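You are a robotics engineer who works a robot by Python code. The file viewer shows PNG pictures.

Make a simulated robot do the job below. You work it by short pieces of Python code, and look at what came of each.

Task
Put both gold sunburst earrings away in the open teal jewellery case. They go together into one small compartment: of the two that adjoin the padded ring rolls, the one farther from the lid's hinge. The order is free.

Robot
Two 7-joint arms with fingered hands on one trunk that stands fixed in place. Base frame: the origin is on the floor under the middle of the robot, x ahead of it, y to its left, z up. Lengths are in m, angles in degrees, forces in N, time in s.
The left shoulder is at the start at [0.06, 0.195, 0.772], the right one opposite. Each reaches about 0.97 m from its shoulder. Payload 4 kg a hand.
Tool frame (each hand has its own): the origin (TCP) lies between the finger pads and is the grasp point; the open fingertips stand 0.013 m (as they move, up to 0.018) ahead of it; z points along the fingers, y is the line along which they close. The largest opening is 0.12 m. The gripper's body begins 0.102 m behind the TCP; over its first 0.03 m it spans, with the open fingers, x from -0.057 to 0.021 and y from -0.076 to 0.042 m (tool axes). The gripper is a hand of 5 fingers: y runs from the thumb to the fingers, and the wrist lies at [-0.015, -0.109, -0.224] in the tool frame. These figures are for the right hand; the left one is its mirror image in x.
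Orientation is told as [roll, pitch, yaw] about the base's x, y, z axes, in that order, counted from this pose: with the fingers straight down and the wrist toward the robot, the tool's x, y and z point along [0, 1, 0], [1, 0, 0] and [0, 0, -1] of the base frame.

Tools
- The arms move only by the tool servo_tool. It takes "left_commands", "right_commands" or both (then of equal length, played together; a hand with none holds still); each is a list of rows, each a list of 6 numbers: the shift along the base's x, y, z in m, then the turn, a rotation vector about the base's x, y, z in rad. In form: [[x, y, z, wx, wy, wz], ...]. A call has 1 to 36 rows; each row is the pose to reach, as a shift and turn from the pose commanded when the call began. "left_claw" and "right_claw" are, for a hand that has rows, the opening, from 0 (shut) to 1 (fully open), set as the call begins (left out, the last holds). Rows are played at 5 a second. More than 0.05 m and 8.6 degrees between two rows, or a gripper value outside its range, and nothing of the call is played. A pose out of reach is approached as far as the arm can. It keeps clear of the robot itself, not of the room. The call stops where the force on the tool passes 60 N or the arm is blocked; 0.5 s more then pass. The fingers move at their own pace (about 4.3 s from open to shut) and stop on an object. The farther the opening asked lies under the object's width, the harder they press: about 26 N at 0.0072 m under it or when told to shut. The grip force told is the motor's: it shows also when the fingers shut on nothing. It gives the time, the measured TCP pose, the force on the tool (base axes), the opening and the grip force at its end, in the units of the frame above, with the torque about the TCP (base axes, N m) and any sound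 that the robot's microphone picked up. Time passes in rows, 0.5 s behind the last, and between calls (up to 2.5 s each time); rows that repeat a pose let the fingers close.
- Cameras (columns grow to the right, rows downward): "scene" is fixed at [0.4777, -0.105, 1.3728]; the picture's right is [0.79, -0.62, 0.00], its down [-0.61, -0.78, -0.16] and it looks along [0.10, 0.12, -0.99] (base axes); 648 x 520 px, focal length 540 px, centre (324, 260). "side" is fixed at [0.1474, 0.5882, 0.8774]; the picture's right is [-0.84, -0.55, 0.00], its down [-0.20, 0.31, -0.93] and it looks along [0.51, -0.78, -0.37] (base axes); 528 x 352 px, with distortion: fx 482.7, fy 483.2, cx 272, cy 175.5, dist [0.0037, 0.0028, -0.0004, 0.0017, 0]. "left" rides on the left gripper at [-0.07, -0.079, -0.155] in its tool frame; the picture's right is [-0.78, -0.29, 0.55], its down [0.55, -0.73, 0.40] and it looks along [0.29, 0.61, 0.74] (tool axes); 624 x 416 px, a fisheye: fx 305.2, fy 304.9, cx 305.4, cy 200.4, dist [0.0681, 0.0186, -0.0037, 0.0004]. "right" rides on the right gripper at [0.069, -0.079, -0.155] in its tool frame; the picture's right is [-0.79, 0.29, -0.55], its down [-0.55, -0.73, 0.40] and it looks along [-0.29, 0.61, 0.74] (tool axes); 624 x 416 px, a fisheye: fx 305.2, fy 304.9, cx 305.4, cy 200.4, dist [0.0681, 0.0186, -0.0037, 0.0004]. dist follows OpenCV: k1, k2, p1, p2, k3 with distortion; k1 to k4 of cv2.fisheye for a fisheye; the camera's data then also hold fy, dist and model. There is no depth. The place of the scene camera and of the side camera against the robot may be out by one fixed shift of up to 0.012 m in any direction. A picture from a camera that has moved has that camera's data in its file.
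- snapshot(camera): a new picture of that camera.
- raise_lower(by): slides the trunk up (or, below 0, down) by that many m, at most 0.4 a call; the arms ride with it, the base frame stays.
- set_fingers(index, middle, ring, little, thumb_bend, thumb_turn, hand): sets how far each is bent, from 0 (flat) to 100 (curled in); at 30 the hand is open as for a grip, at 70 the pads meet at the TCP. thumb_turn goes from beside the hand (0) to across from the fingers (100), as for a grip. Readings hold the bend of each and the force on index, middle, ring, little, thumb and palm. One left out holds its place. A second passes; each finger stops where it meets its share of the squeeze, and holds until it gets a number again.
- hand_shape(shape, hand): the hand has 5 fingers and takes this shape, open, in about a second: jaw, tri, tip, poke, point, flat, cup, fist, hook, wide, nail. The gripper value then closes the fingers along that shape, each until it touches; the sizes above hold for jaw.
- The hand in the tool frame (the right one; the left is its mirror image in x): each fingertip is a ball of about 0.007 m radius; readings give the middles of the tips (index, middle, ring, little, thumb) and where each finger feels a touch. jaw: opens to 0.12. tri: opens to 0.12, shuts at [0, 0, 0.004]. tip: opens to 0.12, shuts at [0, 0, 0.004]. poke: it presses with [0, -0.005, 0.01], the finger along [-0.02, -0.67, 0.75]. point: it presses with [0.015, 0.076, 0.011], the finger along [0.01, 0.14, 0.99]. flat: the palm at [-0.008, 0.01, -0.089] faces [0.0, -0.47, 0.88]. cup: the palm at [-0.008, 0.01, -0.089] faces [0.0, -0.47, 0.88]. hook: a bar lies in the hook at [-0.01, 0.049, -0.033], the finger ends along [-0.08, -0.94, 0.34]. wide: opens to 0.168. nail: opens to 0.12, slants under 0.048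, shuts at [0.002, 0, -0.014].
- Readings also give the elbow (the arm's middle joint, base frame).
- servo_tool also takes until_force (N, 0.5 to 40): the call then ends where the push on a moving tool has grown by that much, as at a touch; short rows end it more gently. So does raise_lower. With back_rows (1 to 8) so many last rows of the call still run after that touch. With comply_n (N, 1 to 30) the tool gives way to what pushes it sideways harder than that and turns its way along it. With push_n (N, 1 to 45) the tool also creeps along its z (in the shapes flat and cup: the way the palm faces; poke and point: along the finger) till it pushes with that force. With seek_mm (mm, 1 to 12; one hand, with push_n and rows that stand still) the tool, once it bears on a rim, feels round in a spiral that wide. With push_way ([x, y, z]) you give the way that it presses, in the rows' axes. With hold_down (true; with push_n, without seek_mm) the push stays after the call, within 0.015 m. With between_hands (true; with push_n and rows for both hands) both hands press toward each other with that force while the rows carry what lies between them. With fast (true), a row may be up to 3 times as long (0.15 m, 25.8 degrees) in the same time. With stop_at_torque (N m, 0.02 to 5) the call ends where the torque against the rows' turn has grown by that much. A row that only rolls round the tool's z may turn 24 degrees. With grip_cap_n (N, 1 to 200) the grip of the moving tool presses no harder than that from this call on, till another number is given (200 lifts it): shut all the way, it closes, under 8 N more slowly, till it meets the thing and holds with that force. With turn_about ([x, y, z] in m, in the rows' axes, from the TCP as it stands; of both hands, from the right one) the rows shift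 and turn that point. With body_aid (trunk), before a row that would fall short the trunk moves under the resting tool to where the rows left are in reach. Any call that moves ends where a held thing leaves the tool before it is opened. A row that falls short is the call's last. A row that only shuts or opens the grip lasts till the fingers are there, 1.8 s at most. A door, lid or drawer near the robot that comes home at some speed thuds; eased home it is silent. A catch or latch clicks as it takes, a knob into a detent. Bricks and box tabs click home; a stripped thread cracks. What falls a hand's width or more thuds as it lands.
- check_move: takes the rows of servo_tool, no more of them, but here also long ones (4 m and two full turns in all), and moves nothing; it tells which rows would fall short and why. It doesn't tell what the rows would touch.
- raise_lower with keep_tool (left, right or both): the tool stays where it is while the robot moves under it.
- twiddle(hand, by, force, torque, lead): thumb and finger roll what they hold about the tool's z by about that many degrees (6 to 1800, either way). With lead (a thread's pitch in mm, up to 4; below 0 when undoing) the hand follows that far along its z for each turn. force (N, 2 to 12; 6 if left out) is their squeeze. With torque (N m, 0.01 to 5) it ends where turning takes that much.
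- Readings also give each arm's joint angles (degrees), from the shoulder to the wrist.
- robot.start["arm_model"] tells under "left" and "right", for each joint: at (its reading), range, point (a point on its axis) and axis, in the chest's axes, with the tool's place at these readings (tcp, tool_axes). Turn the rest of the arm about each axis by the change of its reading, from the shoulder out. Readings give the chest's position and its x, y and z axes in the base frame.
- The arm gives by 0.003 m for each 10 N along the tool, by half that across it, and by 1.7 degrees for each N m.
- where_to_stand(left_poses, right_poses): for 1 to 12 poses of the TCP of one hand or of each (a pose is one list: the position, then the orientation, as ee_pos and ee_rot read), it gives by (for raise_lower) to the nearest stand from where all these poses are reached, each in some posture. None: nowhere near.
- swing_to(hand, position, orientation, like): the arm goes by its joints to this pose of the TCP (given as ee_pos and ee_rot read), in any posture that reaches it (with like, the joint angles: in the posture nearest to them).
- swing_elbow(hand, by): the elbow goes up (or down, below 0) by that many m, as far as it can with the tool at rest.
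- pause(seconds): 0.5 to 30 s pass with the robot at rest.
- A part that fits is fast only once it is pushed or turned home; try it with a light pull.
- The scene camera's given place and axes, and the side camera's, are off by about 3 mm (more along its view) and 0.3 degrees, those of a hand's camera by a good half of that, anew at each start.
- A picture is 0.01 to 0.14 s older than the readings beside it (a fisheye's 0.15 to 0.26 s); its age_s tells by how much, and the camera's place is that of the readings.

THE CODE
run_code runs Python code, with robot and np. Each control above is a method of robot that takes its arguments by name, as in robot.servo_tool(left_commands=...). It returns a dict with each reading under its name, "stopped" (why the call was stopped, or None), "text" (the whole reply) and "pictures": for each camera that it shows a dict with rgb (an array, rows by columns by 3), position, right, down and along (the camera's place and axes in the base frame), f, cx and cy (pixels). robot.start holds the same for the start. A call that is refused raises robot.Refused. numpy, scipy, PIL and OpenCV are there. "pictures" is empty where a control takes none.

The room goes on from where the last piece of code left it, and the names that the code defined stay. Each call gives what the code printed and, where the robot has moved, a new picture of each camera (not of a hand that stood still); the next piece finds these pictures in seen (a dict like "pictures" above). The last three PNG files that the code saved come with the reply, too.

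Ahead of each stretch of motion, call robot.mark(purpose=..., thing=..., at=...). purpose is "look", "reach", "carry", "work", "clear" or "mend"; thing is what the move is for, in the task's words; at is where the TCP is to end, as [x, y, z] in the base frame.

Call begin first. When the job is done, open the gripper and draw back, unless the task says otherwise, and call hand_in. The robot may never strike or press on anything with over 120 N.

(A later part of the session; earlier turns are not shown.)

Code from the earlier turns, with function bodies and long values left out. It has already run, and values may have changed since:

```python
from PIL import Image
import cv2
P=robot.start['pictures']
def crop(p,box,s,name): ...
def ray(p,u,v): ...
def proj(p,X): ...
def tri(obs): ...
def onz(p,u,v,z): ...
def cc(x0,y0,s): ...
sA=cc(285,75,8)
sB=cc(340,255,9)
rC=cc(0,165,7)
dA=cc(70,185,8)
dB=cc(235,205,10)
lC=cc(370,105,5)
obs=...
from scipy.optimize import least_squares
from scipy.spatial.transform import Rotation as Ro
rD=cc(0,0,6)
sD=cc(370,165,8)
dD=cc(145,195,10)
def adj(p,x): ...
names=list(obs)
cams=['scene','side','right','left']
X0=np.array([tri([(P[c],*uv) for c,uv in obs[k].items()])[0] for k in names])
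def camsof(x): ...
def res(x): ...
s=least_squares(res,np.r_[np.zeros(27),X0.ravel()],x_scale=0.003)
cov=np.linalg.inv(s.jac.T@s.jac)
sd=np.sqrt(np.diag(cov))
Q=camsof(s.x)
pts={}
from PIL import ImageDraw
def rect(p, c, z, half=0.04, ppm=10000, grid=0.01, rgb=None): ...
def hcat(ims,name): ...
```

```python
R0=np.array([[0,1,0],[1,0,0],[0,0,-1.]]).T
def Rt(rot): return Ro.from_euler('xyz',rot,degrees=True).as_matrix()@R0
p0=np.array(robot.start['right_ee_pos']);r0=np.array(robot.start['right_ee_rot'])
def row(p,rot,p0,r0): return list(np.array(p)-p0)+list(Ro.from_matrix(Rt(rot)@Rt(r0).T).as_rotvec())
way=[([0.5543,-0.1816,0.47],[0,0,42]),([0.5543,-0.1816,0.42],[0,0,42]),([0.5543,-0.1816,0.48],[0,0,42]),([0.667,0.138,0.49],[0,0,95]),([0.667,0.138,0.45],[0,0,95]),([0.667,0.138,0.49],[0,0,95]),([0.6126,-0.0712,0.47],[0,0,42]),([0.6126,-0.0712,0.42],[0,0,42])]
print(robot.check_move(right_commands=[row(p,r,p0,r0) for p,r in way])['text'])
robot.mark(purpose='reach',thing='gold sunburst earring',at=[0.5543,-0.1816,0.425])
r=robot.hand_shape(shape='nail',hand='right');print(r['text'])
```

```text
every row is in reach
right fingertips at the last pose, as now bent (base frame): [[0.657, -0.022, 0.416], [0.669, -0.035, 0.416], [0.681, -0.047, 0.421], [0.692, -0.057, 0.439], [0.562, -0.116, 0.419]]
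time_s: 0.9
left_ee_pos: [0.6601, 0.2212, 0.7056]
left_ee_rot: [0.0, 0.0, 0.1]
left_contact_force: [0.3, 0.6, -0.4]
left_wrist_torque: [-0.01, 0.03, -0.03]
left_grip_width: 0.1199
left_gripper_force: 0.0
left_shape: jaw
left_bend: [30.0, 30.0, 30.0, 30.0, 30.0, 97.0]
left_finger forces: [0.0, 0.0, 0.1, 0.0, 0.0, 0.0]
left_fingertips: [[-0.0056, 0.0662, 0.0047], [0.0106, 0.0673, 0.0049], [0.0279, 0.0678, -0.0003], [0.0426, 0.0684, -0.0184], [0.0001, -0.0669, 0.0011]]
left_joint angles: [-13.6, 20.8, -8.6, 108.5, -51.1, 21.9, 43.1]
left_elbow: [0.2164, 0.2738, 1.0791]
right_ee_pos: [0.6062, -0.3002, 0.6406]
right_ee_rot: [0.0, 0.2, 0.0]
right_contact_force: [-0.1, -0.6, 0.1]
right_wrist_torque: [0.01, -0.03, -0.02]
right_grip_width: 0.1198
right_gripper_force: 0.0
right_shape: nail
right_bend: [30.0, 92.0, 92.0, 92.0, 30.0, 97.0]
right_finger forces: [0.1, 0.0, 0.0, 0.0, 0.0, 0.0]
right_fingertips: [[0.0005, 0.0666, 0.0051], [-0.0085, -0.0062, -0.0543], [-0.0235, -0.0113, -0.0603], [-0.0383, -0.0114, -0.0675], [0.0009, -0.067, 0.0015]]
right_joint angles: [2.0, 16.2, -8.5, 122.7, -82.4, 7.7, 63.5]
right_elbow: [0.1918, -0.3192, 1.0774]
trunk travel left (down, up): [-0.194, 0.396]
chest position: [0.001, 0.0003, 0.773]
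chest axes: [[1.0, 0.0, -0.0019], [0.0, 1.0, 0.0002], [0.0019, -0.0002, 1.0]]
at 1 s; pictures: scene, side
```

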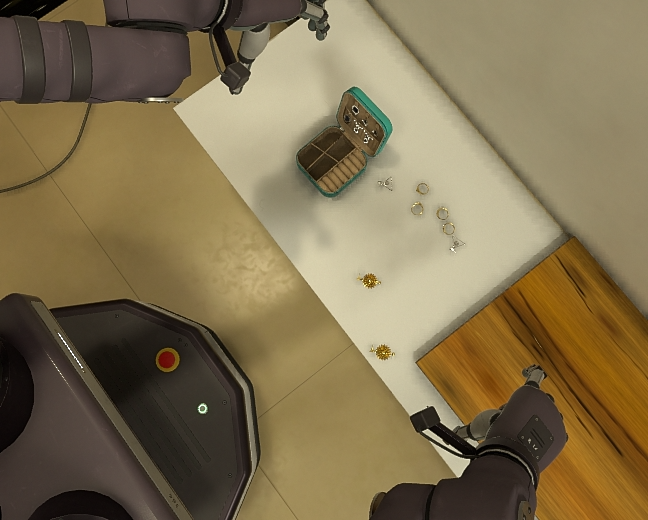

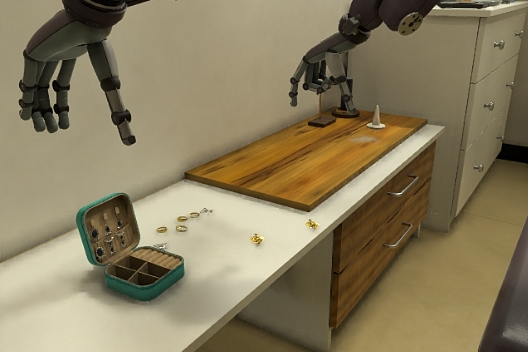

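```python
cmd={'p':np.array([0.6062,-0.3003,0.6405]),'r':np.array([0,0.1,0.])}
def show(r):
    print('stopped:',r['stopped'],'t',r['time_s'])
    for k in r:
        if k.startswith('right_') or 'sound' in k: print(' ',k,r[k])
    ex=[l for l in r['text'].split('\n') if not l.startswith(('left_','right_','time_s','trunk','chest'))]
    print(ex)
def ease(n): 
    t=np.arange(1,n+1)/n;return t*t*(3-2*t)
def play(poses,**kw):
    global last
    rows=[row(p,q,cmd['p'],cmd['r']) for p,q in poses]
    r=robot.servo_tool(right_commands=[[float(a) for a in w] for w in rows],**kw)
    cmd['p']=np.array(poses[-1][0],float);cmd['r']=np.array(poses[-1][1],float)
    last=r;show(r);return r
def line(p,q,n):
    p=np.array(p,float);q=np.array(q,float)
    return [(cmd['p']+(p-cmd['p'])*t,cmd['r']+(q-cmd['r'])*t) for t in ease(n)]
def tips(r):
    return np.array(r['right_ee_pos'])+np.array(r['right_fingertips'])[[0,4]]@Rt(r['right_ee_rot']).T
r=play(line([0.5552,-0.1826,0.452],[0,0,42],16),right_claw=0.038/0.12)
print(tips(r).round(4),tips(r).mean(0).round(4))
```

```text
stopped: None t 5.0
  right_ee_pos [0.5548, -0.1848, 0.4519]
  right_ee_rot [0.2, -0.3, 41.8]
  right_contact_force [0.0, -0.1, -0.1]
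  right_wrist_torque [0.01, 0.0, 0.0]
  right_grip_width 0.0376
  right_gripper_force 0.1
  right_shape nail
  right_bend [66.0, 93.0, 95.0, 96.0, 45.0, 100.0]
  right_finger forces [0.0, 0.0, 0.0, 0.1, 0.0, 0.0]
  right_fingertips [[0.0001, 0.0261, -0.0133], [-0.0078, -0.0077, -0.056], [-0.0246, -0.0097, -0.065], [-0.0381, -0.0116, -0.073], [0.0001, -0.0272, -0.0139]]
  right_joint angles [49.4, 48.6, 34.6, 123.7, -140.6, 10.6, 63.5]
  right_elbow [0.2629, -0.4532, 0.8967]
["right joints allow a turn about the tool's z of: [140.0, -290.0]"]
[[ 0.5742 -0.1674  0.4653]
 [ 0.5344 -0.2029  0.4657]] [ 0.5543 -0.1852  0.4655]
at 5 s; pictures: scene, right, side
```

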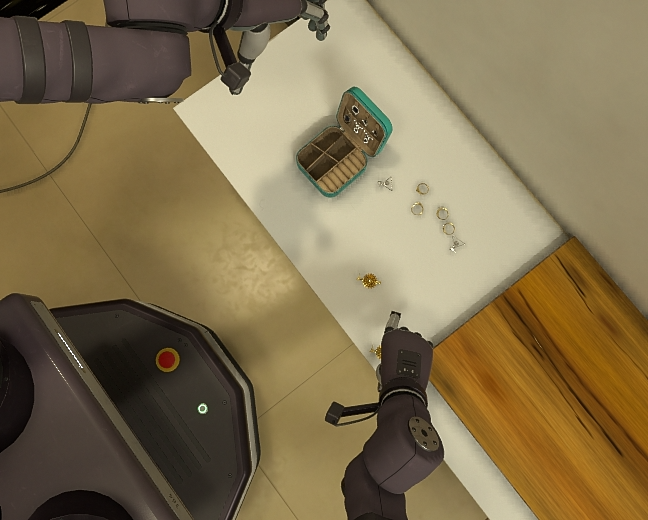

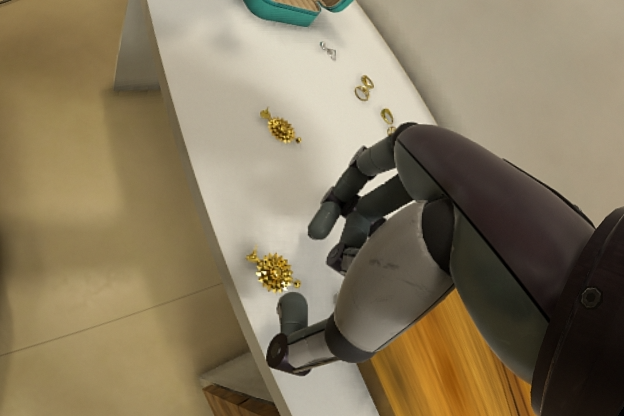

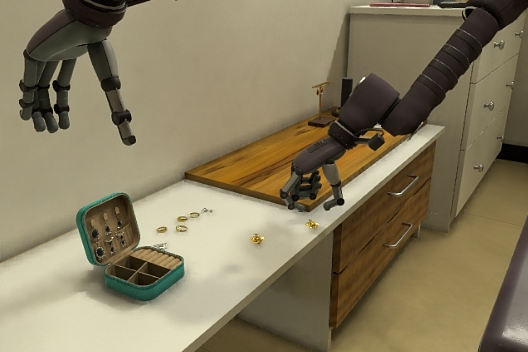

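```python
s1=robot.snapshot(camera='right');print(s1['text']);H1=s1['pictures']['right']
print({a:b for a,b in H1.items() if a!='rgb'});print({a:b for a,b in seen['right'].items() if a!='rgb'});print({a:b for a,b in r['pictures'].get('right',{}).items() if a!='rgb'})
hcat([rect(H1,pts[k],0.4275,0.03) for k in('E2','E1')],'a.png')
crop(H1,(230,190,370,385),6,'b.png')
crop(seen['side'],(270,160,360,240),10,'c.png')
print(proj(H1,tips(r)))
```

```text
taken
{'position': array([ 0.448 , -0.1866,  0.6067]), 'right': array([ 0.7398, -0.3935,  0.5457]), 'down': array([-0.1805, -0.8975, -0.4025]), 'along': array([ 0.6481,  0.1993, -0.735 ]), 'f': 305.2, 'cx': 305.4, 'cy': 200.4, 'fy': 304.9, 'dist': array([ 0.0681,  0.0186, -0.0037,  0.0004]), 'model': 'fisheye', 'age_s': 0.163}
{'position': array([ 0.448 , -0.1866,  0.6067]), 'right': array([ 0.7398, -0.3935,  0.5457]), 'down': array([-0.1805, -0.8975, -0.4025]), 'along': array([ 0.6481,  0.1993, -0.735 ]), 'f': 305.2, 'cx': 305.4, 'cy': 200.4, 'fy': 304.9, 'dist': array([ 0.0681,  0.0186, -0.0037,  0.0004]), 'model': 'fisheye', 'age_s': 0.163}
{}
[[319.28942582 227.52390733]
 [292.94839242 305.74680025]]
at 5 s; pictures: a.png, b.png, c.png
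```

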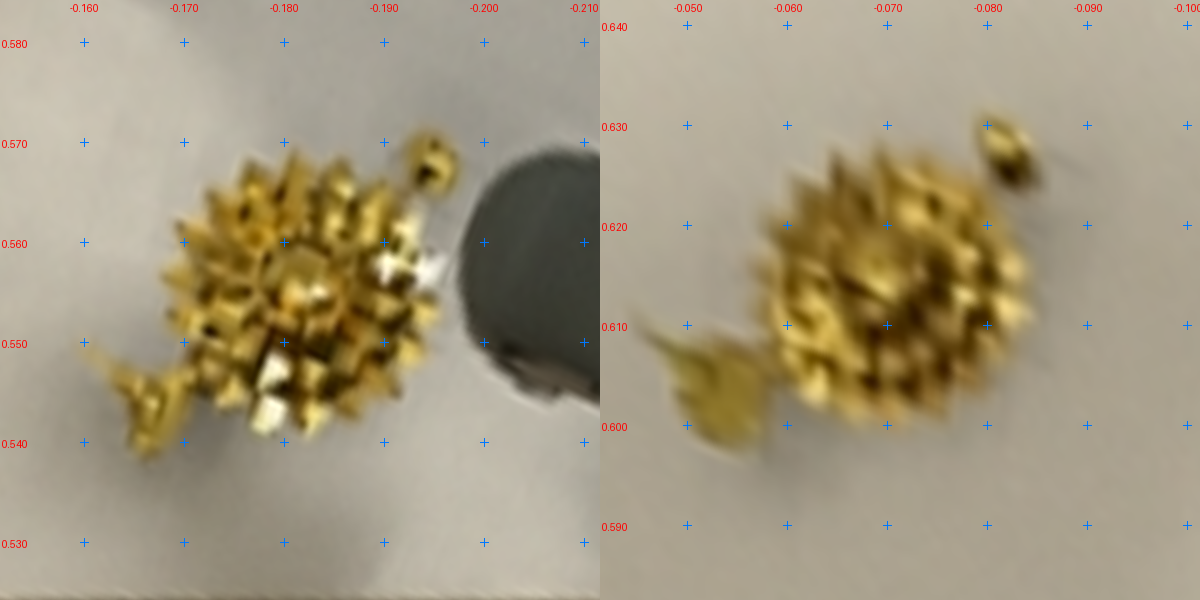

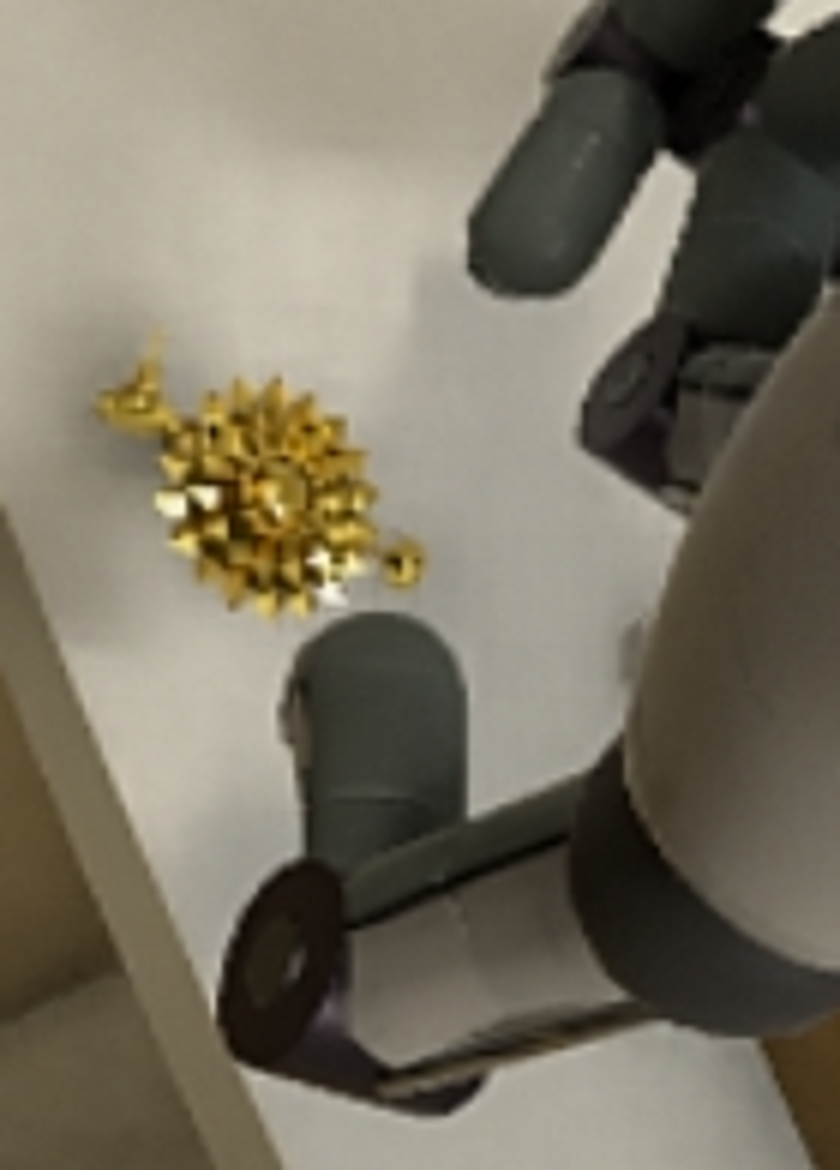

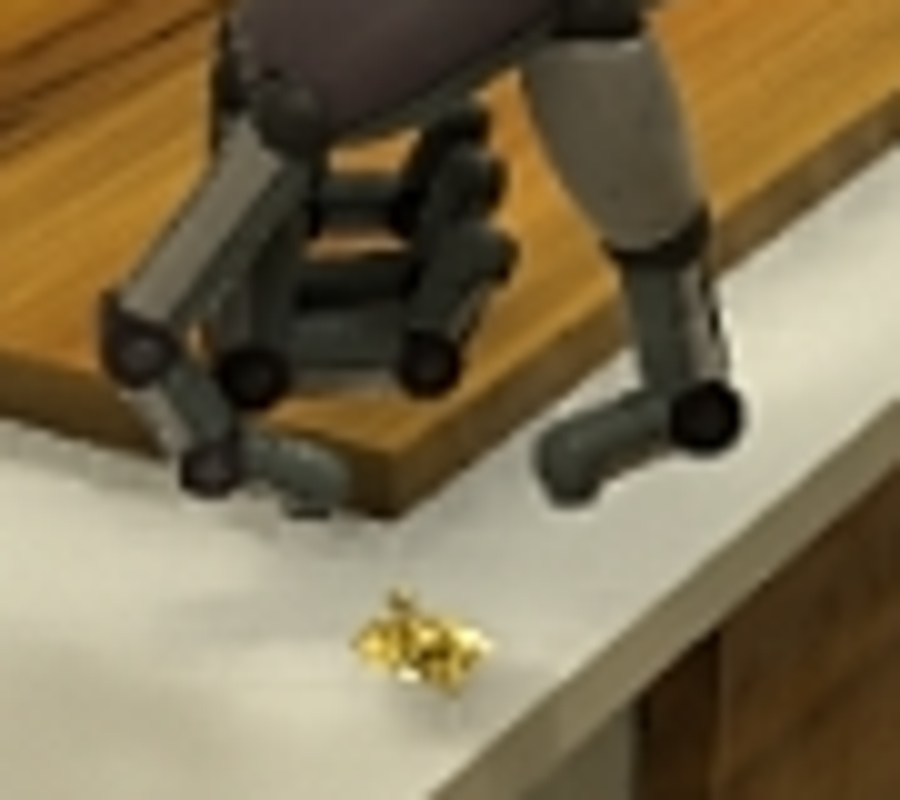

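```python
def unrect(p,c,z,half,u,v,ppm=10000): return proj(p,[c[0]+half-v/ppm,c[1]+half-u/ppm,z])[0]
for k,uv in(('E2',(301,292)),('E1',(293,285))):
    h=unrect(H1,pts[k],0.4275,0.03,*uv)
    print(k,tri([(H1,*h),(P['right'],*obs[k]['right'])]),tri([(H1,*h),(Q['right'],*obs[k]['right']),(Q['scene'],*obs[k]['scene']),(Q['side'],*obs[k]['side'])]))
hB=cc(230,190,6)
print('bead',tri([(H1,*hB(403,564)),(P['right'],*rC(712,860))]))
print('stud',tri([(H1,*hB(135,405)),(P['right'],*rC(470,902))]))
print('post',tri([(H1,*hB(160,328)),(P['right'],*rC(453,838))]))
print(proj(Q['side'],tips(r)), cc(270,160,10)(310,480), cc(270,160,10)(568,462))
print(s1.keys())
# table edge near thumb
for uv in [(0,636),(340,1078)]: print(onz(Q['scene'],*sB(*uv),0.425))
```

```text
E2 (array([ 0.55426773, -0.18166955,  0.42885264]), [np.float64(6.468026281164019e-05), np.float64(6.468026281171053e-05)]) (array([ 0.55442277, -0.18156881,  0.42748029]), [np.float64(0.0005694505785979233), np.float64(0.0002470117278605825), np.float64(0.0002978099092087478), np.float64(0.00023848022326483222)])
E1 (array([ 0.61231155, -0.07164548,  0.42937415]), [np.float64(8.977167690255016e-05), np.float64(8.977167690267208e-05)]) (array([ 0.61262385, -0.07120844,  0.42806588]), [np.float64(0.0006572422223588284), np.float64(0.00024782437568359963), np.float64(0.00023987017177541645), np.float64(0.00037050748118578453)])
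bead (array([ 0.56575414, -0.19438419,  0.43047363]), [np.float64(0.00014382164363263463), np.float64(0.00014382164363268022)])
stud (array([ 0.54053828, -0.16721177,  0.43256432]), [np.float64(0.00024886720552306195), np.float64(0.00024886720552307)])
post (array([ 0.5471428 , -0.15984819,  0.43221863]), [np.float64(0.0004326306903808331), np.float64(0.0004326306903808923)])
[[299.98868839 207.41825714]
 [326.16982179 205.4663244 ]] (300.5, 207.5) (326.3, 205.7)
dict_keys(['stopped', 'text', 'taken', 'pictures'])
[ 0.52326444 -0.09993892  0.425     ]
[ 0.52279538 -0.20509899  0.425     ]
at 5 s; pictures: none, as the robot has not moved
```

```python
Rs=Rt(robot.start['right_ee_rot']);pc=P['right']
camT=Rs.T@(np.array(pc['position'])-np.array(robot.start['right_ee_pos']))
camR=Rs.T@np.array([pc['right'],pc['down'],pc['along']]).T
def tcp_from(p):
    R=np.array([p['right'],p['down'],p['along']]).T@camR.T
    return np.array(p['position'])-R@camT,Ro.from_matrix(R@R0.T).as_euler('xyz',degrees=True)
print(camT,tcp_from(H1))
```

```text
[ 0.0663     -0.08114161 -0.15501771] (array([ 0.5525947 , -0.18129768,  0.45163892]), array([ 0.1525163 , -0.10066969, 41.88544769]))
at 5 s; pictures: none, as the robot has not moved
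```

```python
r=robot.pause(seconds=0.5);show(r);print(tips(r).round(4),tips(r).mean(0).round(4))
H2=robot.snapshot(camera='right')['pictures']['right'];print(H2['position'],Rt(r['right_ee_rot']).T@(H2['position']-np.array(r['right_ee_pos'])))
print(proj(H2,tips(r)),r['chest position'])
im=Image.fromarray(H2['rgb']).crop((230,190,370,385)).resize((840,1170),Image.BICUBIC);d=ImageDraw.Draw(im)
for t in tips(r):
    u,v=(proj(H2,t)[0]+.5-[230,190])*6;rad=0.007/np.linalg.norm(t-H2['position'])*305*6
    d.ellipse([u-rad,v-rad,u+rad,v+rad],outline=(255,0,0))
im.save('a.png')
```

```text
stopped: None t 5.6
  right_ee_pos [0.5548, -0.1848, 0.452]
  right_ee_rot [0.2, -0.3, 41.8]
  right_contact_force [0.6, -0.4, 0.0]
  right_mean force [0.15, -0.2, 0.13]
  right_wrist_torque [-0.01, 0.01, -0.02]
  right_grip_width 0.0376
  right_gripper_force 0.1
  right_shape nail
  right_bend [66.0, 93.0, 95.0, 96.0, 45.0, 100.0]
  right_finger forces [0.0, 0.0, 0.1, 0.0, 0.0, 0.0]
  right_fingertips [[0.0001, 0.0261, -0.0133], [-0.0078, -0.0077, -0.056], [-0.0246, -0.0097, -0.065], [-0.0381, -0.0116, -0.073], [0.0001, -0.0272, -0.0139]]
  right_joint angles [49.4, 48.6, 34.6, 123.7, -140.6, 10.6, 63.5]
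  right_elbow [0.2607, -0.4554, 0.901]
[]
[[ 0.5742 -0.1674  0.4654]
 [ 0.5344 -0.2029  0.4658]] [ 0.5543 -0.1852  0.4656]
[ 0.448  -0.1867  0.6068] [ 0.07031066 -0.08007161 -0.15497689]
[[319.21918165 227.33775392]
 [292.88042417 305.54301695]] [0.0011, 0.0002, 0.7729]
at 6 s; pictures: scene, side, a.png
```

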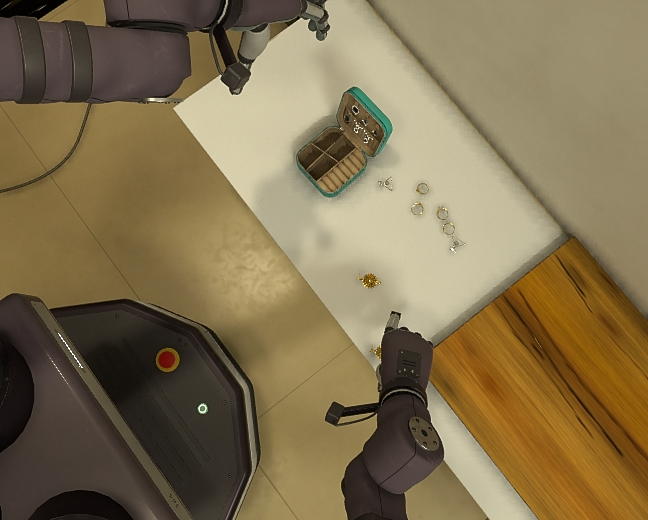

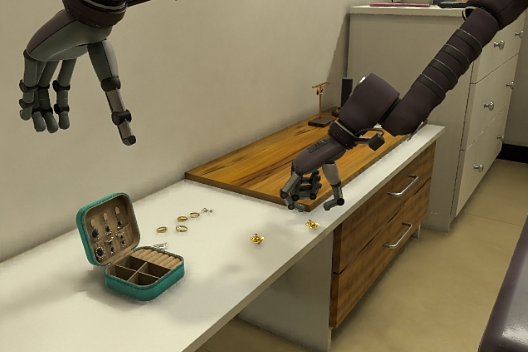

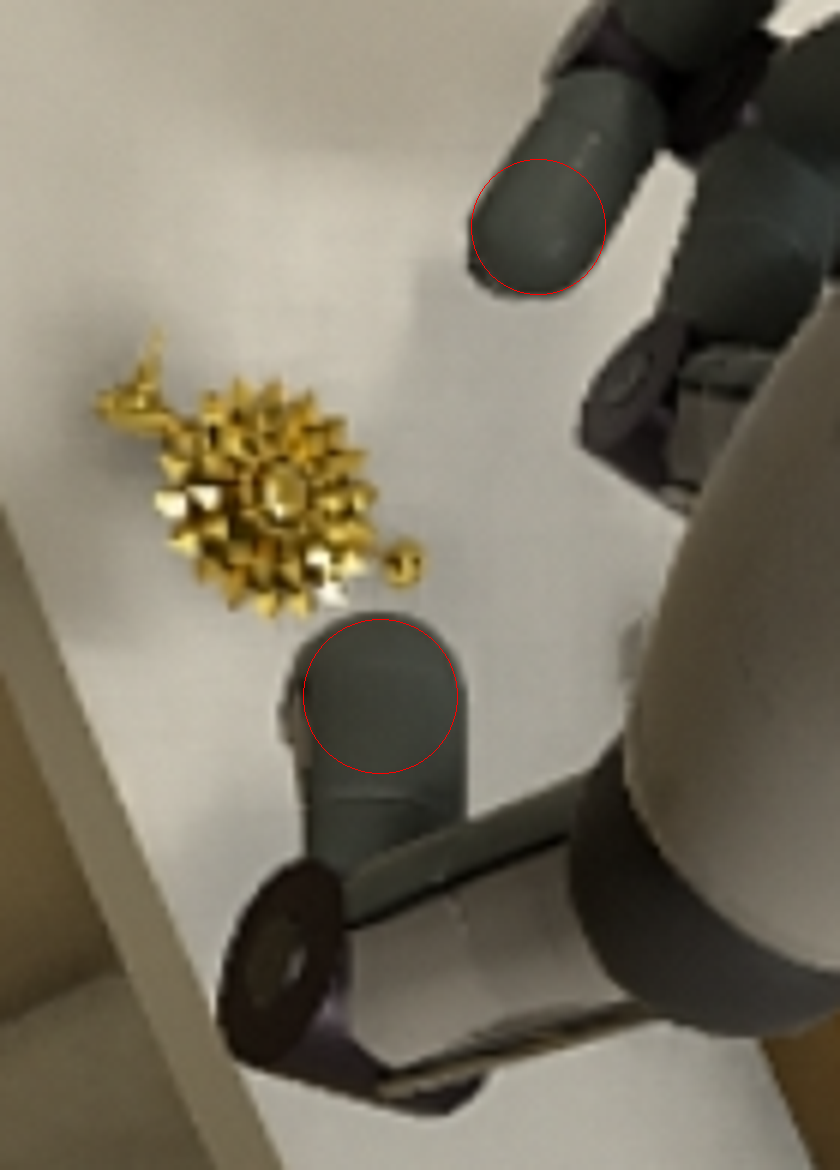

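```python
camT=Rt(r['right_ee_rot']).T@(H2['position']-np.array(r['right_ee_pos']))
camR=Rt(r['right_ee_rot']).T@np.array([H2['right'],H2['down'],H2['along']]).T
robot.mark(purpose='reach',thing='gold sunburst earring',at=[0.5548,-0.1813,0.420])
r=play(line(cmd['p']+[0,0.0035,-0.027],[0,0,42],5))
r=play([(cmd['p'],cmd['r'])]*4,push_n=3)
print(tips(r).round(4),tips(r).mean(0).round(4))
H3=robot.snapshot(camera='right')['pictures']['right'];print(tcp_from(H3))
crop(H3,(230,190,370,385),6,'a.png')
```

```text
stopped: None t 6.9
  right_ee_pos [0.5553, -0.18, 0.4256]
  right_ee_rot [0.2, -0.3, 41.8]
  right_contact_force [-0.4, 0.5, 0.3]
  right_wrist_torque [0.0, -0.01, 0.01]
  right_grip_width 0.0376
  right_gripper_force 0.1
  right_shape nail
  right_bend [66.0, 93.0, 95.0, 96.0, 45.0, 100.0]
  right_finger forces [0.0, 0.1, 0.1, 0.0, 0.0, 0.0]
  right_fingertips [[0.0001, 0.0261, -0.0133], [-0.0078, -0.0077, -0.056], [-0.0246, -0.0097, -0.065], [-0.0381, -0.0116, -0.073], [0.0001, -0.0272, -0.0139]]
  right_joint angles [50.9, 53.9, 35.1, 122.1, -143.1, 13.3, 62.4]
  right_elbow [0.2709, -0.4652, 0.8692]
["right joints allow a turn about the tool's z of: [140.0, -290.0]"]
stopped: None t 8.0
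  right_ee_pos [0.5544, -0.1807, 0.4216]
  right_ee_rot [0.1, -0.4, 42.0]
  right_contact_force [0.9, 0.4, 1.7]
  right_mean force [0.3, -0.2, 0.17]
  right_wrist_torque [-0.02, 0.02, 0.01]
  right_grip_width 0.0375
  right_gripper_force 0.0
  right_shape nail
  right_bend [66.0, 93.0, 95.0, 96.0, 45.0, 100.0]
  right_finger forces [1.0, 0.0, 0.0, 0.0, 0.6, 0.0]
  right_fingertips [[0.0001, 0.0261, -0.0133], [-0.0078, -0.0077, -0.056], [-0.0246, -0.0097, -0.065], [-0.0381, -0.0116, -0.073], [0.0001, -0.0272, -0.0139]]
  right_touch [[0.0043, 0.022, -0.0066], None, None, None, [-0.0027, -0.0203, -0.0062]]
  right_joint angles [51.2, 54.7, 35.2, 121.8, -143.6, 13.6, 62.2]
  right_elbow [0.2709, -0.4635, 0.8662]
["right joints allow a turn about the tool's z of: [140.0, -290.0]"]
[[ 0.5737 -0.1632  0.4351]
 [ 0.5341 -0.1989  0.4353]] [ 0.5539 -0.1811  0.4352]
(array([ 0.5553104 , -0.18168656,  0.42176137]), array([ 0.11148572, -0.3318046 , 41.82110409]))
at 8 s; pictures: scene, right, side, a.png
```

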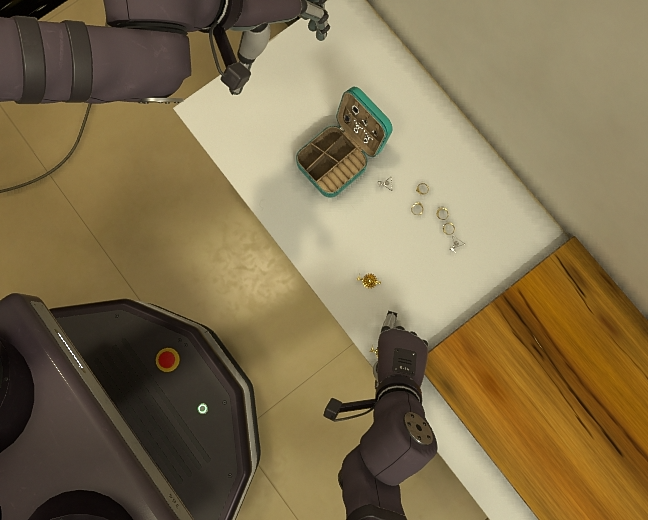

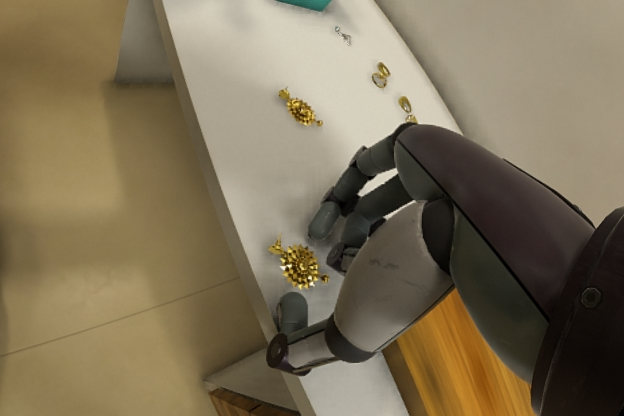

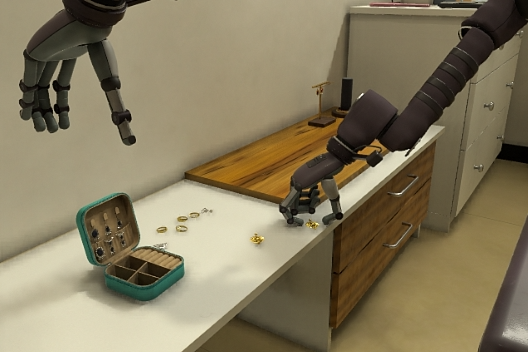

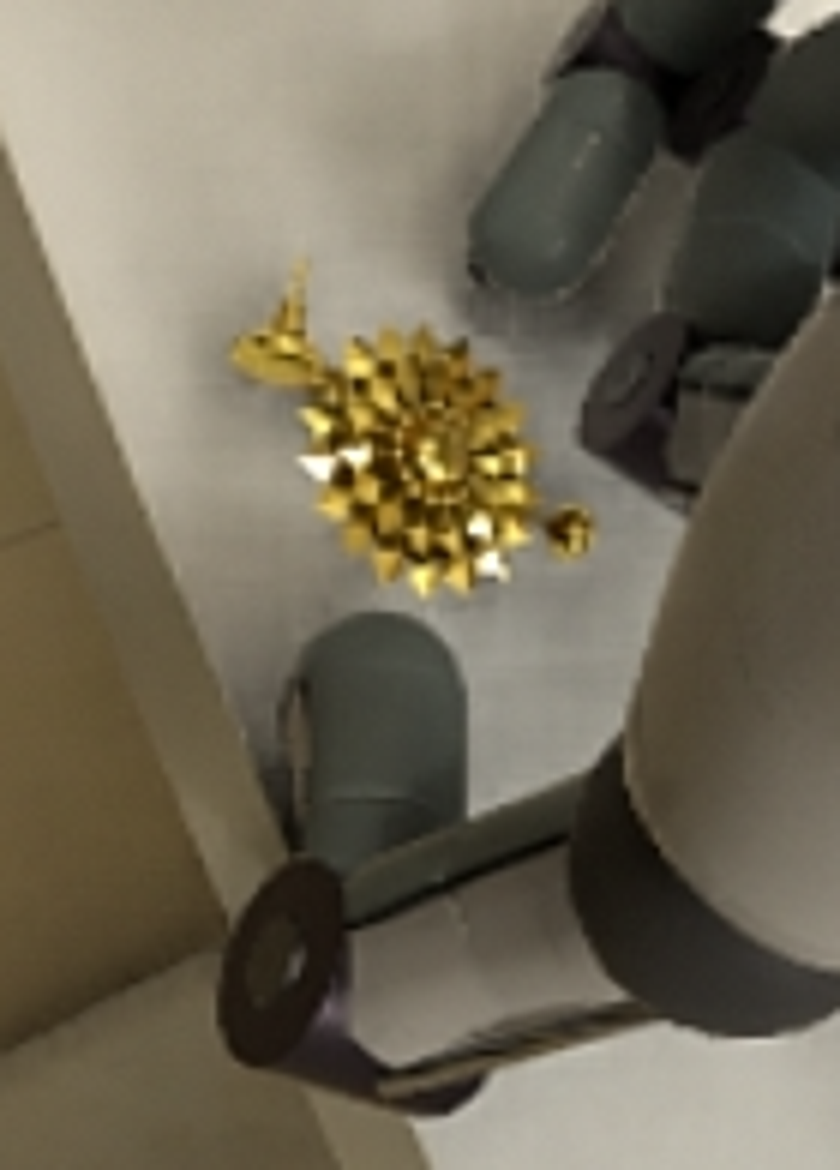

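```python
def toolcam(p):
    q=dict(p);q['position']=camT;q['right'],q['down'],q['along']=camR.T;return q
T3=toolcam(H3)
for z in(-0.007,-0.008,-0.009):
    print(z,'disc',onz(T3,*hB(420,460),z).round(4),'bead',onz(T3,*hB(571,531),z-0.001).round(4),'stud',onz(T3,*hB(278,355),z-0.003).round(4))
```

```text
-0.007 disc [ 0.001 -0.001 -0.007] bead [-0.0172  0.0003 -0.008 ] stud [ 0.0199 -0.001  -0.01  ]
-0.008 disc [ 0.0015 -0.0016 -0.008 ] bead [-0.0166 -0.0002 -0.009 ] stud [ 0.0202 -0.0015 -0.011 ]
-0.009 disc [ 0.002  -0.0021 -0.009 ] bead [-0.016  -0.0008 -0.01  ] stud [ 0.0206 -0.002  -0.012 ]
at 8 s; pictures: none, as the robot has not moved
```

```python
r=play([(cmd['p'],cmd['r'])]*7,push_n=3,grip_cap_n=5,right_claw=0.0)
H4=robot.snapshot(camera='right')['pictures']['right'];print(tcp_from(H4))
crop(H4,(230,190,370,385),6,'a.png')
crop(robot.snapshot(camera='side')['pictures']['side'],(270,180,360,250),10,'b.png')
```

```text
stopped: None t 11.2
  right_ee_pos [0.555, -0.1798, 0.4241]
  right_ee_rot [0.2, -0.3, 41.8]
  right_contact_force [0.1, -0.3, 2.8]
  right_mean force [-0.53, -0.63, 3.48]
  right_wrist_torque [0.05, -0.01, -0.01]
  right_grip_width 0.0
  right_gripper_force 5.2
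  right_shape nail
  right_bend [76.0, 100.0, 100.0, 100.0, 53.0, 100.0]
  right_finger forces [0.0, 0.0, 0.1, 0.0, 0.1, 0.0]
  right_fingertips [[0.003, 0.0015, -0.014], [-0.0075, -0.0055, -0.0681], [-0.024, -0.0063, -0.0763], [-0.0366, -0.0088, -0.0815], [0.0021, -0.0103, -0.0149]]
  right_joint angles [51.2, 54.3, 35.3, 122.0, -143.2, 13.6, 62.1]
  right_elbow [0.2706, -0.4644, 0.8636]
["right joints allow a turn about the tool's z of: [140.0, -290.0]"]
(array([ 0.55556772, -0.18090727,  0.42470168]), array([ 0.1343434 , -0.38115158, 41.84152263]))
at 12 s; pictures: scene, right, side, a.png, b.png
```

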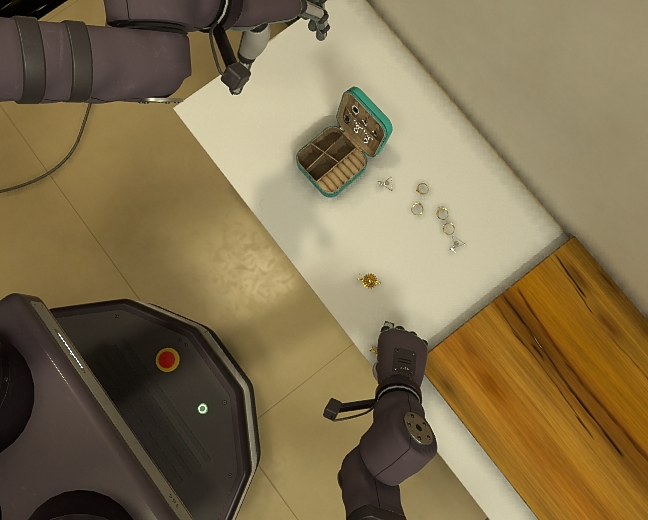

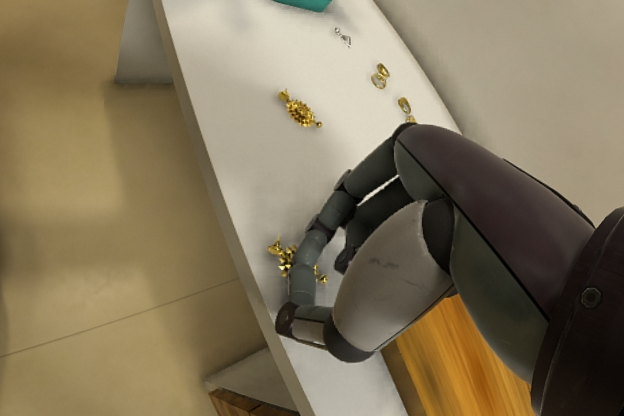

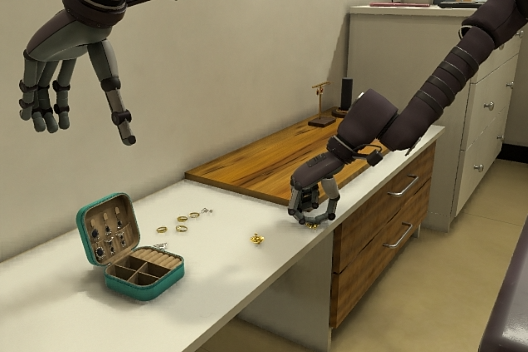

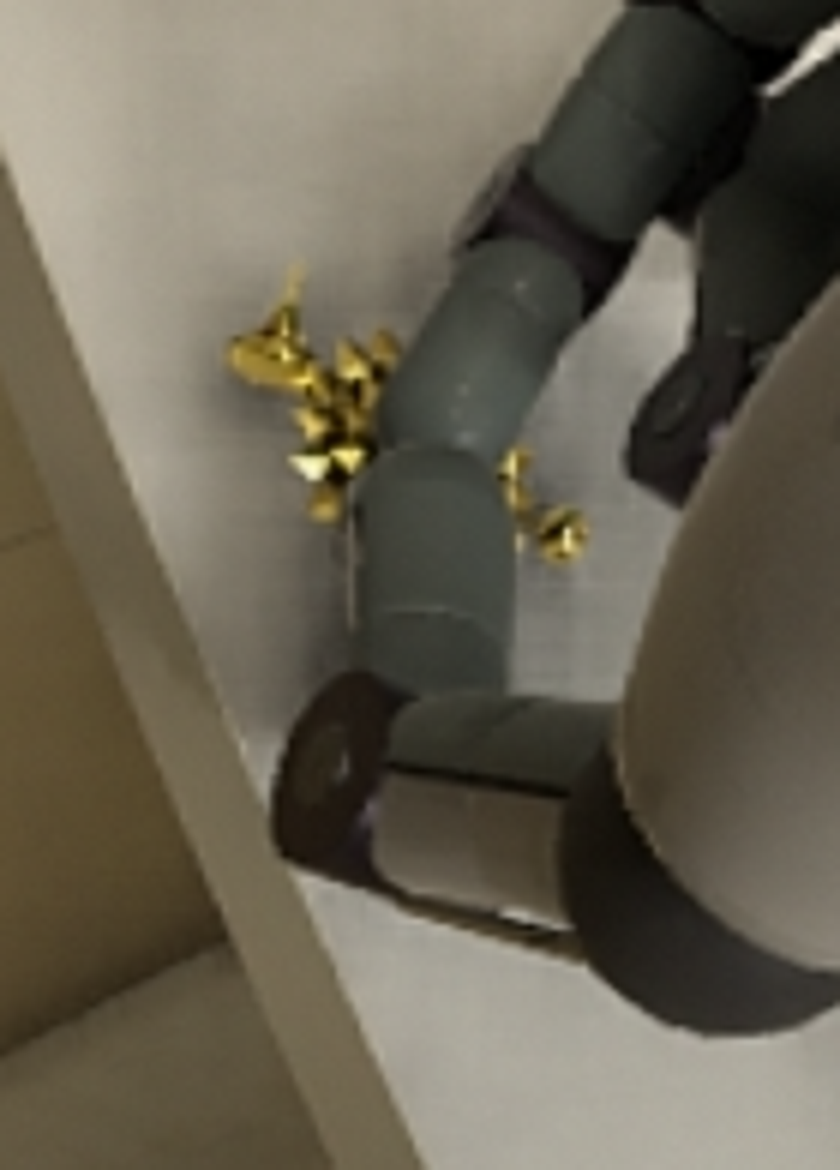

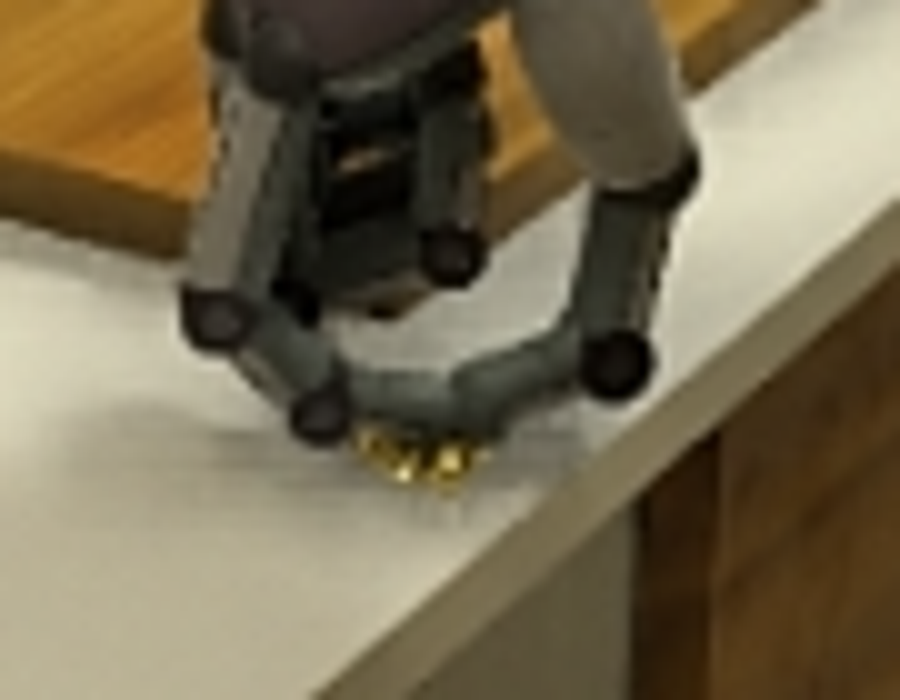

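```python
ZT=0.428
for nm,H,b,s_,p_ in(('H1',H1,(403,564),(135,405),(160,328)),('H3',H3,(571,531),(278,355),(303,258)),('H4',H4,(562,535),(272,360),(298,264))):
    print(nm,onz(H,*hB(*b),.4306).round(4),onz(H,*hB(*s_),.4323).round(4),onz(H,*hB(*p_),.4323).round(4))
hcat([rect(H,pts['E2'],0.4295,0.028,ppm=12000) for H in(H3,H4)],'a.png')
crop(H3,(260,228,335,295),14,'b.png')
hcat([Image.fromarray(H['rgb']).crop((272,82,330,134)).resize((812,728),Image.LANCZOS) for H in (H3,H4)],'c.png')
```

```text
H1 [ 0.5656 -0.1945  0.4306] [ 0.5406 -0.1674  0.4323] [ 0.547  -0.1603  0.4323]
H3 [ 0.5663 -0.1942  0.4306] [ 0.541  -0.1676  0.4323] [ 0.5479 -0.1596  0.4323]
H4 [ 0.5676 -0.1936  0.4306] [ 0.5423 -0.1668  0.4323] [ 0.5493 -0.1587  0.4323]
at 12 s; pictures: a.png, b.png, c.png
```

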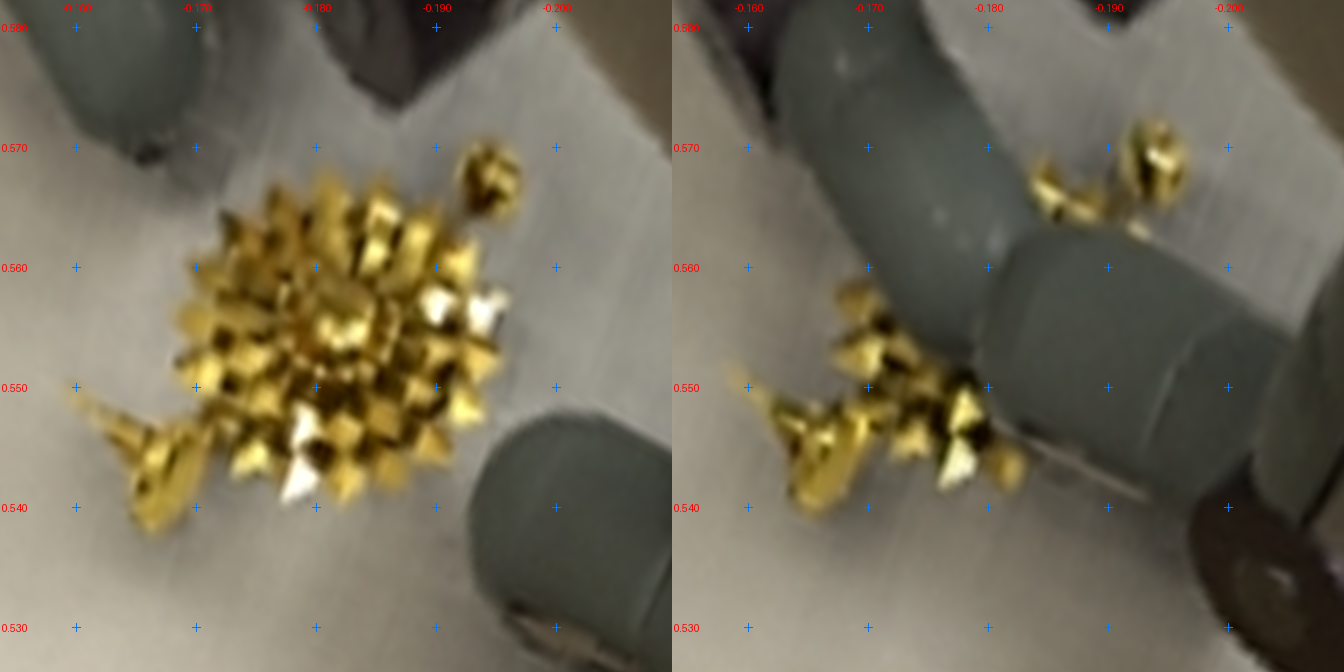

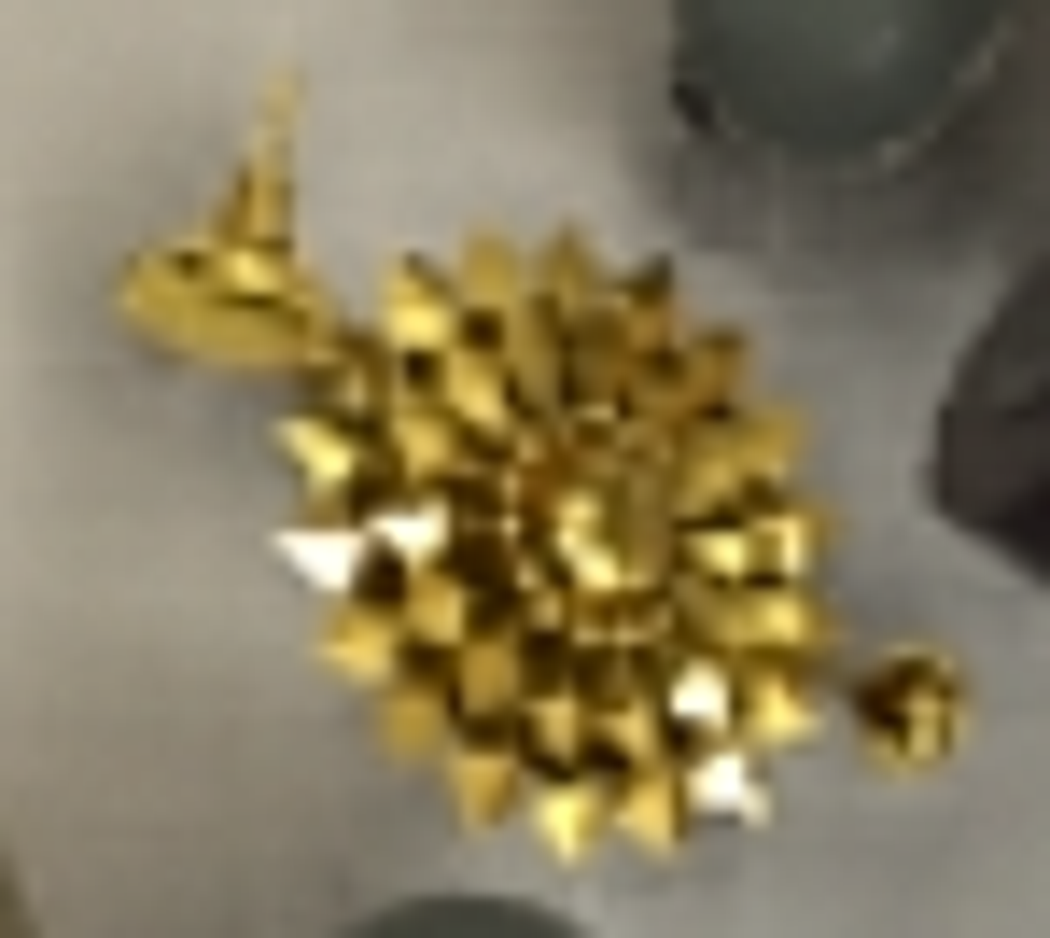

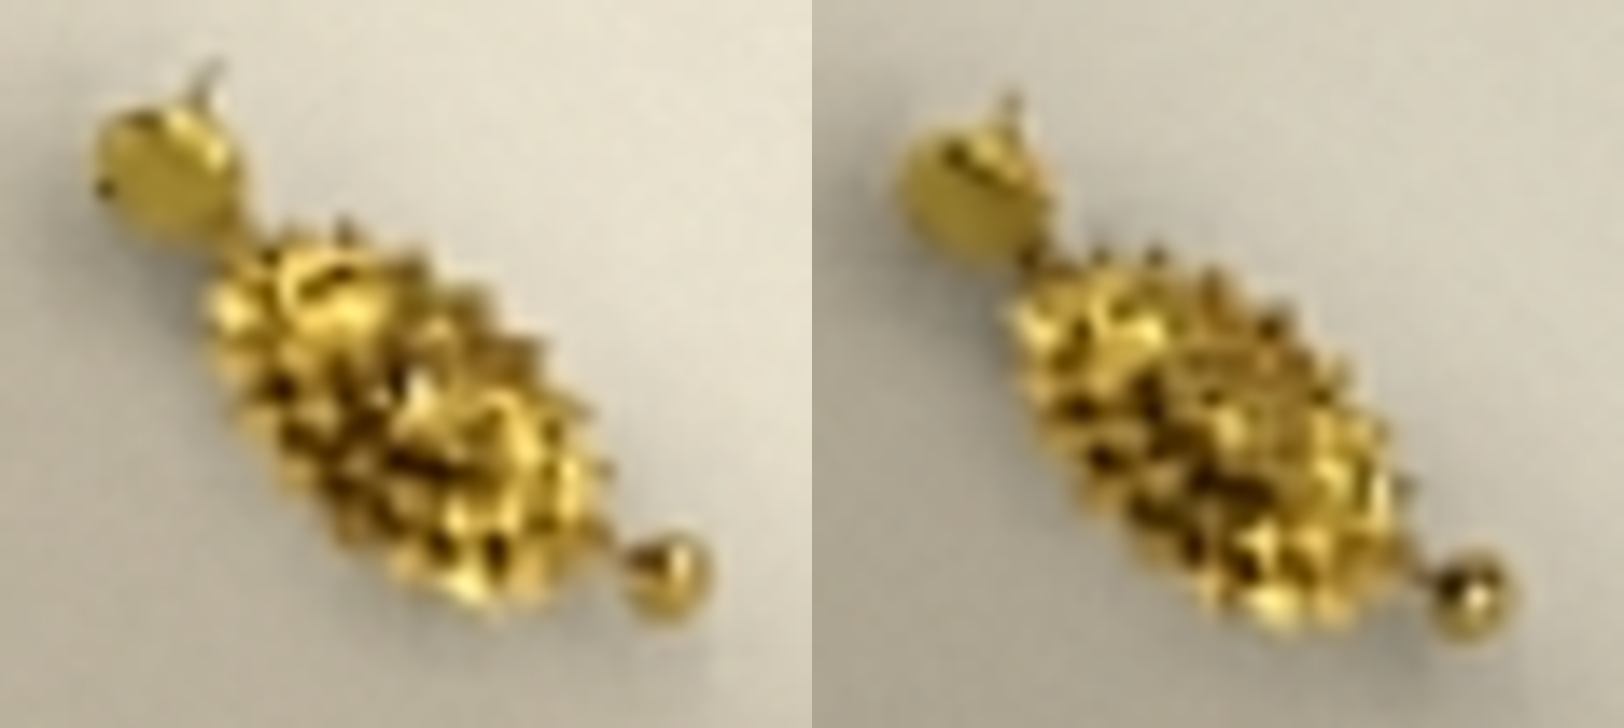

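```python
def on_tool_x(p,uv,pos,rot,x):
    R=Rt(rot);o,d=ray(p,*uv);o=R.T@(o-np.array(pos));d=R.T@d;return o+d*(x-o[0])/d[0]
c1=cc(270,160,10);c2=cc(270,180,10)
for nm,uv in(('tip',(310,480)),('DIP',(209,466)),('PIP',(137,350)),('thtip',(568,462)),('thIP',(706,415))):
    print('open',nm,on_tool_x(Q['side'],c1(*uv),[0.5548,-0.1848,0.452],[0.2,-0.3,41.8],0.001).round(4))
for nm,uv in(('tip',(425,400)),('DIP',(321,409)),('PIP',(219,318)),('thtip',(482,402)),('thIP',(616,362))):
    print('shut',nm,on_tool_x(Q['side'],c2(*uv),[0.5555,-0.1809,0.4246],[0.2,-0.3,41.8],0.003).round(4))
# lid geometry
for nm,a,b,c in(('lid top-left inner',sA(500,140),dA(135,215),lC(85,530)),('lid top-right inner',sA(795,455),dA(425,75),lC(385,315)),('hinge left',sA(452,432),dA(317,632),lC(270,682))):
    print(nm,tri([(Q['scene'],*a),(Q['side'],*b),(Q['left'],*c)]))
pn=np.array([0.5555,-0.1809,0.4246]);rn=[0,0,42]
for ya,yb in((-48,5),(132,5),(132,185)):
    way=[([0.5543,-0.1816,0.445],[0,0,42]),([0.5543,-0.1816,0.445],[0,0,ya]),([0.5543,-0.1816,0.42],[0,0,ya]),([0.5543,-0.1816,0.48],[0,0,ya]),([0.667,0.138,0.49],[0,0,yb]),([0.667,0.138,0.45],[0,0,yb]),([0.667,0.138,0.49],[0,0,yb]),([0.6126,-0.0712,0.47],[0,0,ya]),([0.6126,-0.0712,0.42],[0,0,ya])]
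    print(ya,yb,robot.check_move(right_commands=[[float(a) for a in row(p,q,pn,rn)] for p,q in way])['text'])
print('board corner',tri([(Q['scene'],415.5,362),(Q['side'],308.5,205.5),(Q['right'],137.5,287)]))
```

```text
open tip [ 0.001   0.0253 -0.0133]
open DIP [ 0.001   0.0457 -0.0178]
open PIP [ 0.001   0.0603 -0.0436]
open thtip [ 0.001  -0.0272 -0.0136]
open thIP [ 0.001  -0.0552 -0.022 ]
shut tip [ 0.003  -0.0008 -0.0148]
shut DIP [ 0.003   0.0204 -0.0143]
shut PIP [ 0.003   0.0414 -0.0358]
shut thtip [ 0.003  -0.0126 -0.0134]
shut thIP [ 0.003  -0.0399 -0.0204]
lid top-left inner (array([0.75536086, 0.18315186, 0.55225265]), [np.float64(0.000860903687392248), np.float64(0.0013065190185464989), np.float64(0.00048394296748929133)])
lid top-right inner (array([0.7642152 , 0.09895822, 0.54677517]), [np.float64(0.0018604563882196493), np.float64(0.0036045160912928577), np.float64(0.001832427926471836)])
hinge left (array([0.73663202, 0.16949902, 0.458069  ]), [np.float64(0.0007159405485356236), np.float64(0.0009234010645090903), np.float64(0.0002885184603731197)])
-48 5 every row is in reach
right fingertips at the last pose, as now bent (base frame): [[0.615, -0.069, 0.432], [0.602, -0.072, 0.486], [0.589, -0.081, 0.494], [0.579, -0.089, 0.5], [0.606, -0.062, 0.433]]
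132 5 every row is in reach
right fingertips at the last pose, as now bent (base frame): [[0.609, -0.072, 0.432], [0.621, -0.069, 0.486], [0.634, -0.06, 0.494], [0.645, -0.052, 0.5], [0.617, -0.079, 0.433]]
132 185 right hand would fall short: row 5, 6, 7, 8 (row 5: the arm is stretched; short by 0.104 m and 16.0 degrees; another posture of the arm reaches the last pose; with body_aid the robot looks for a place from which the rows are in reach)
right fingertips at the last pose, as now bent (base frame): [[0.609, -0.072, 0.432], [0.621, -0.069, 0.486], [0.634, -0.06, 0.494], [0.645, -0.052, 0.5], [0.617, -0.079, 0.433]]
board corner (array([ 0.58586501, -0.22741406,  0.44245191]), [np.float64(0.0006052478413770551), np.float64(0.0016184501111277873), np.float64(0.001496322869591122)])
at 12 s; pictures: scene, side
```

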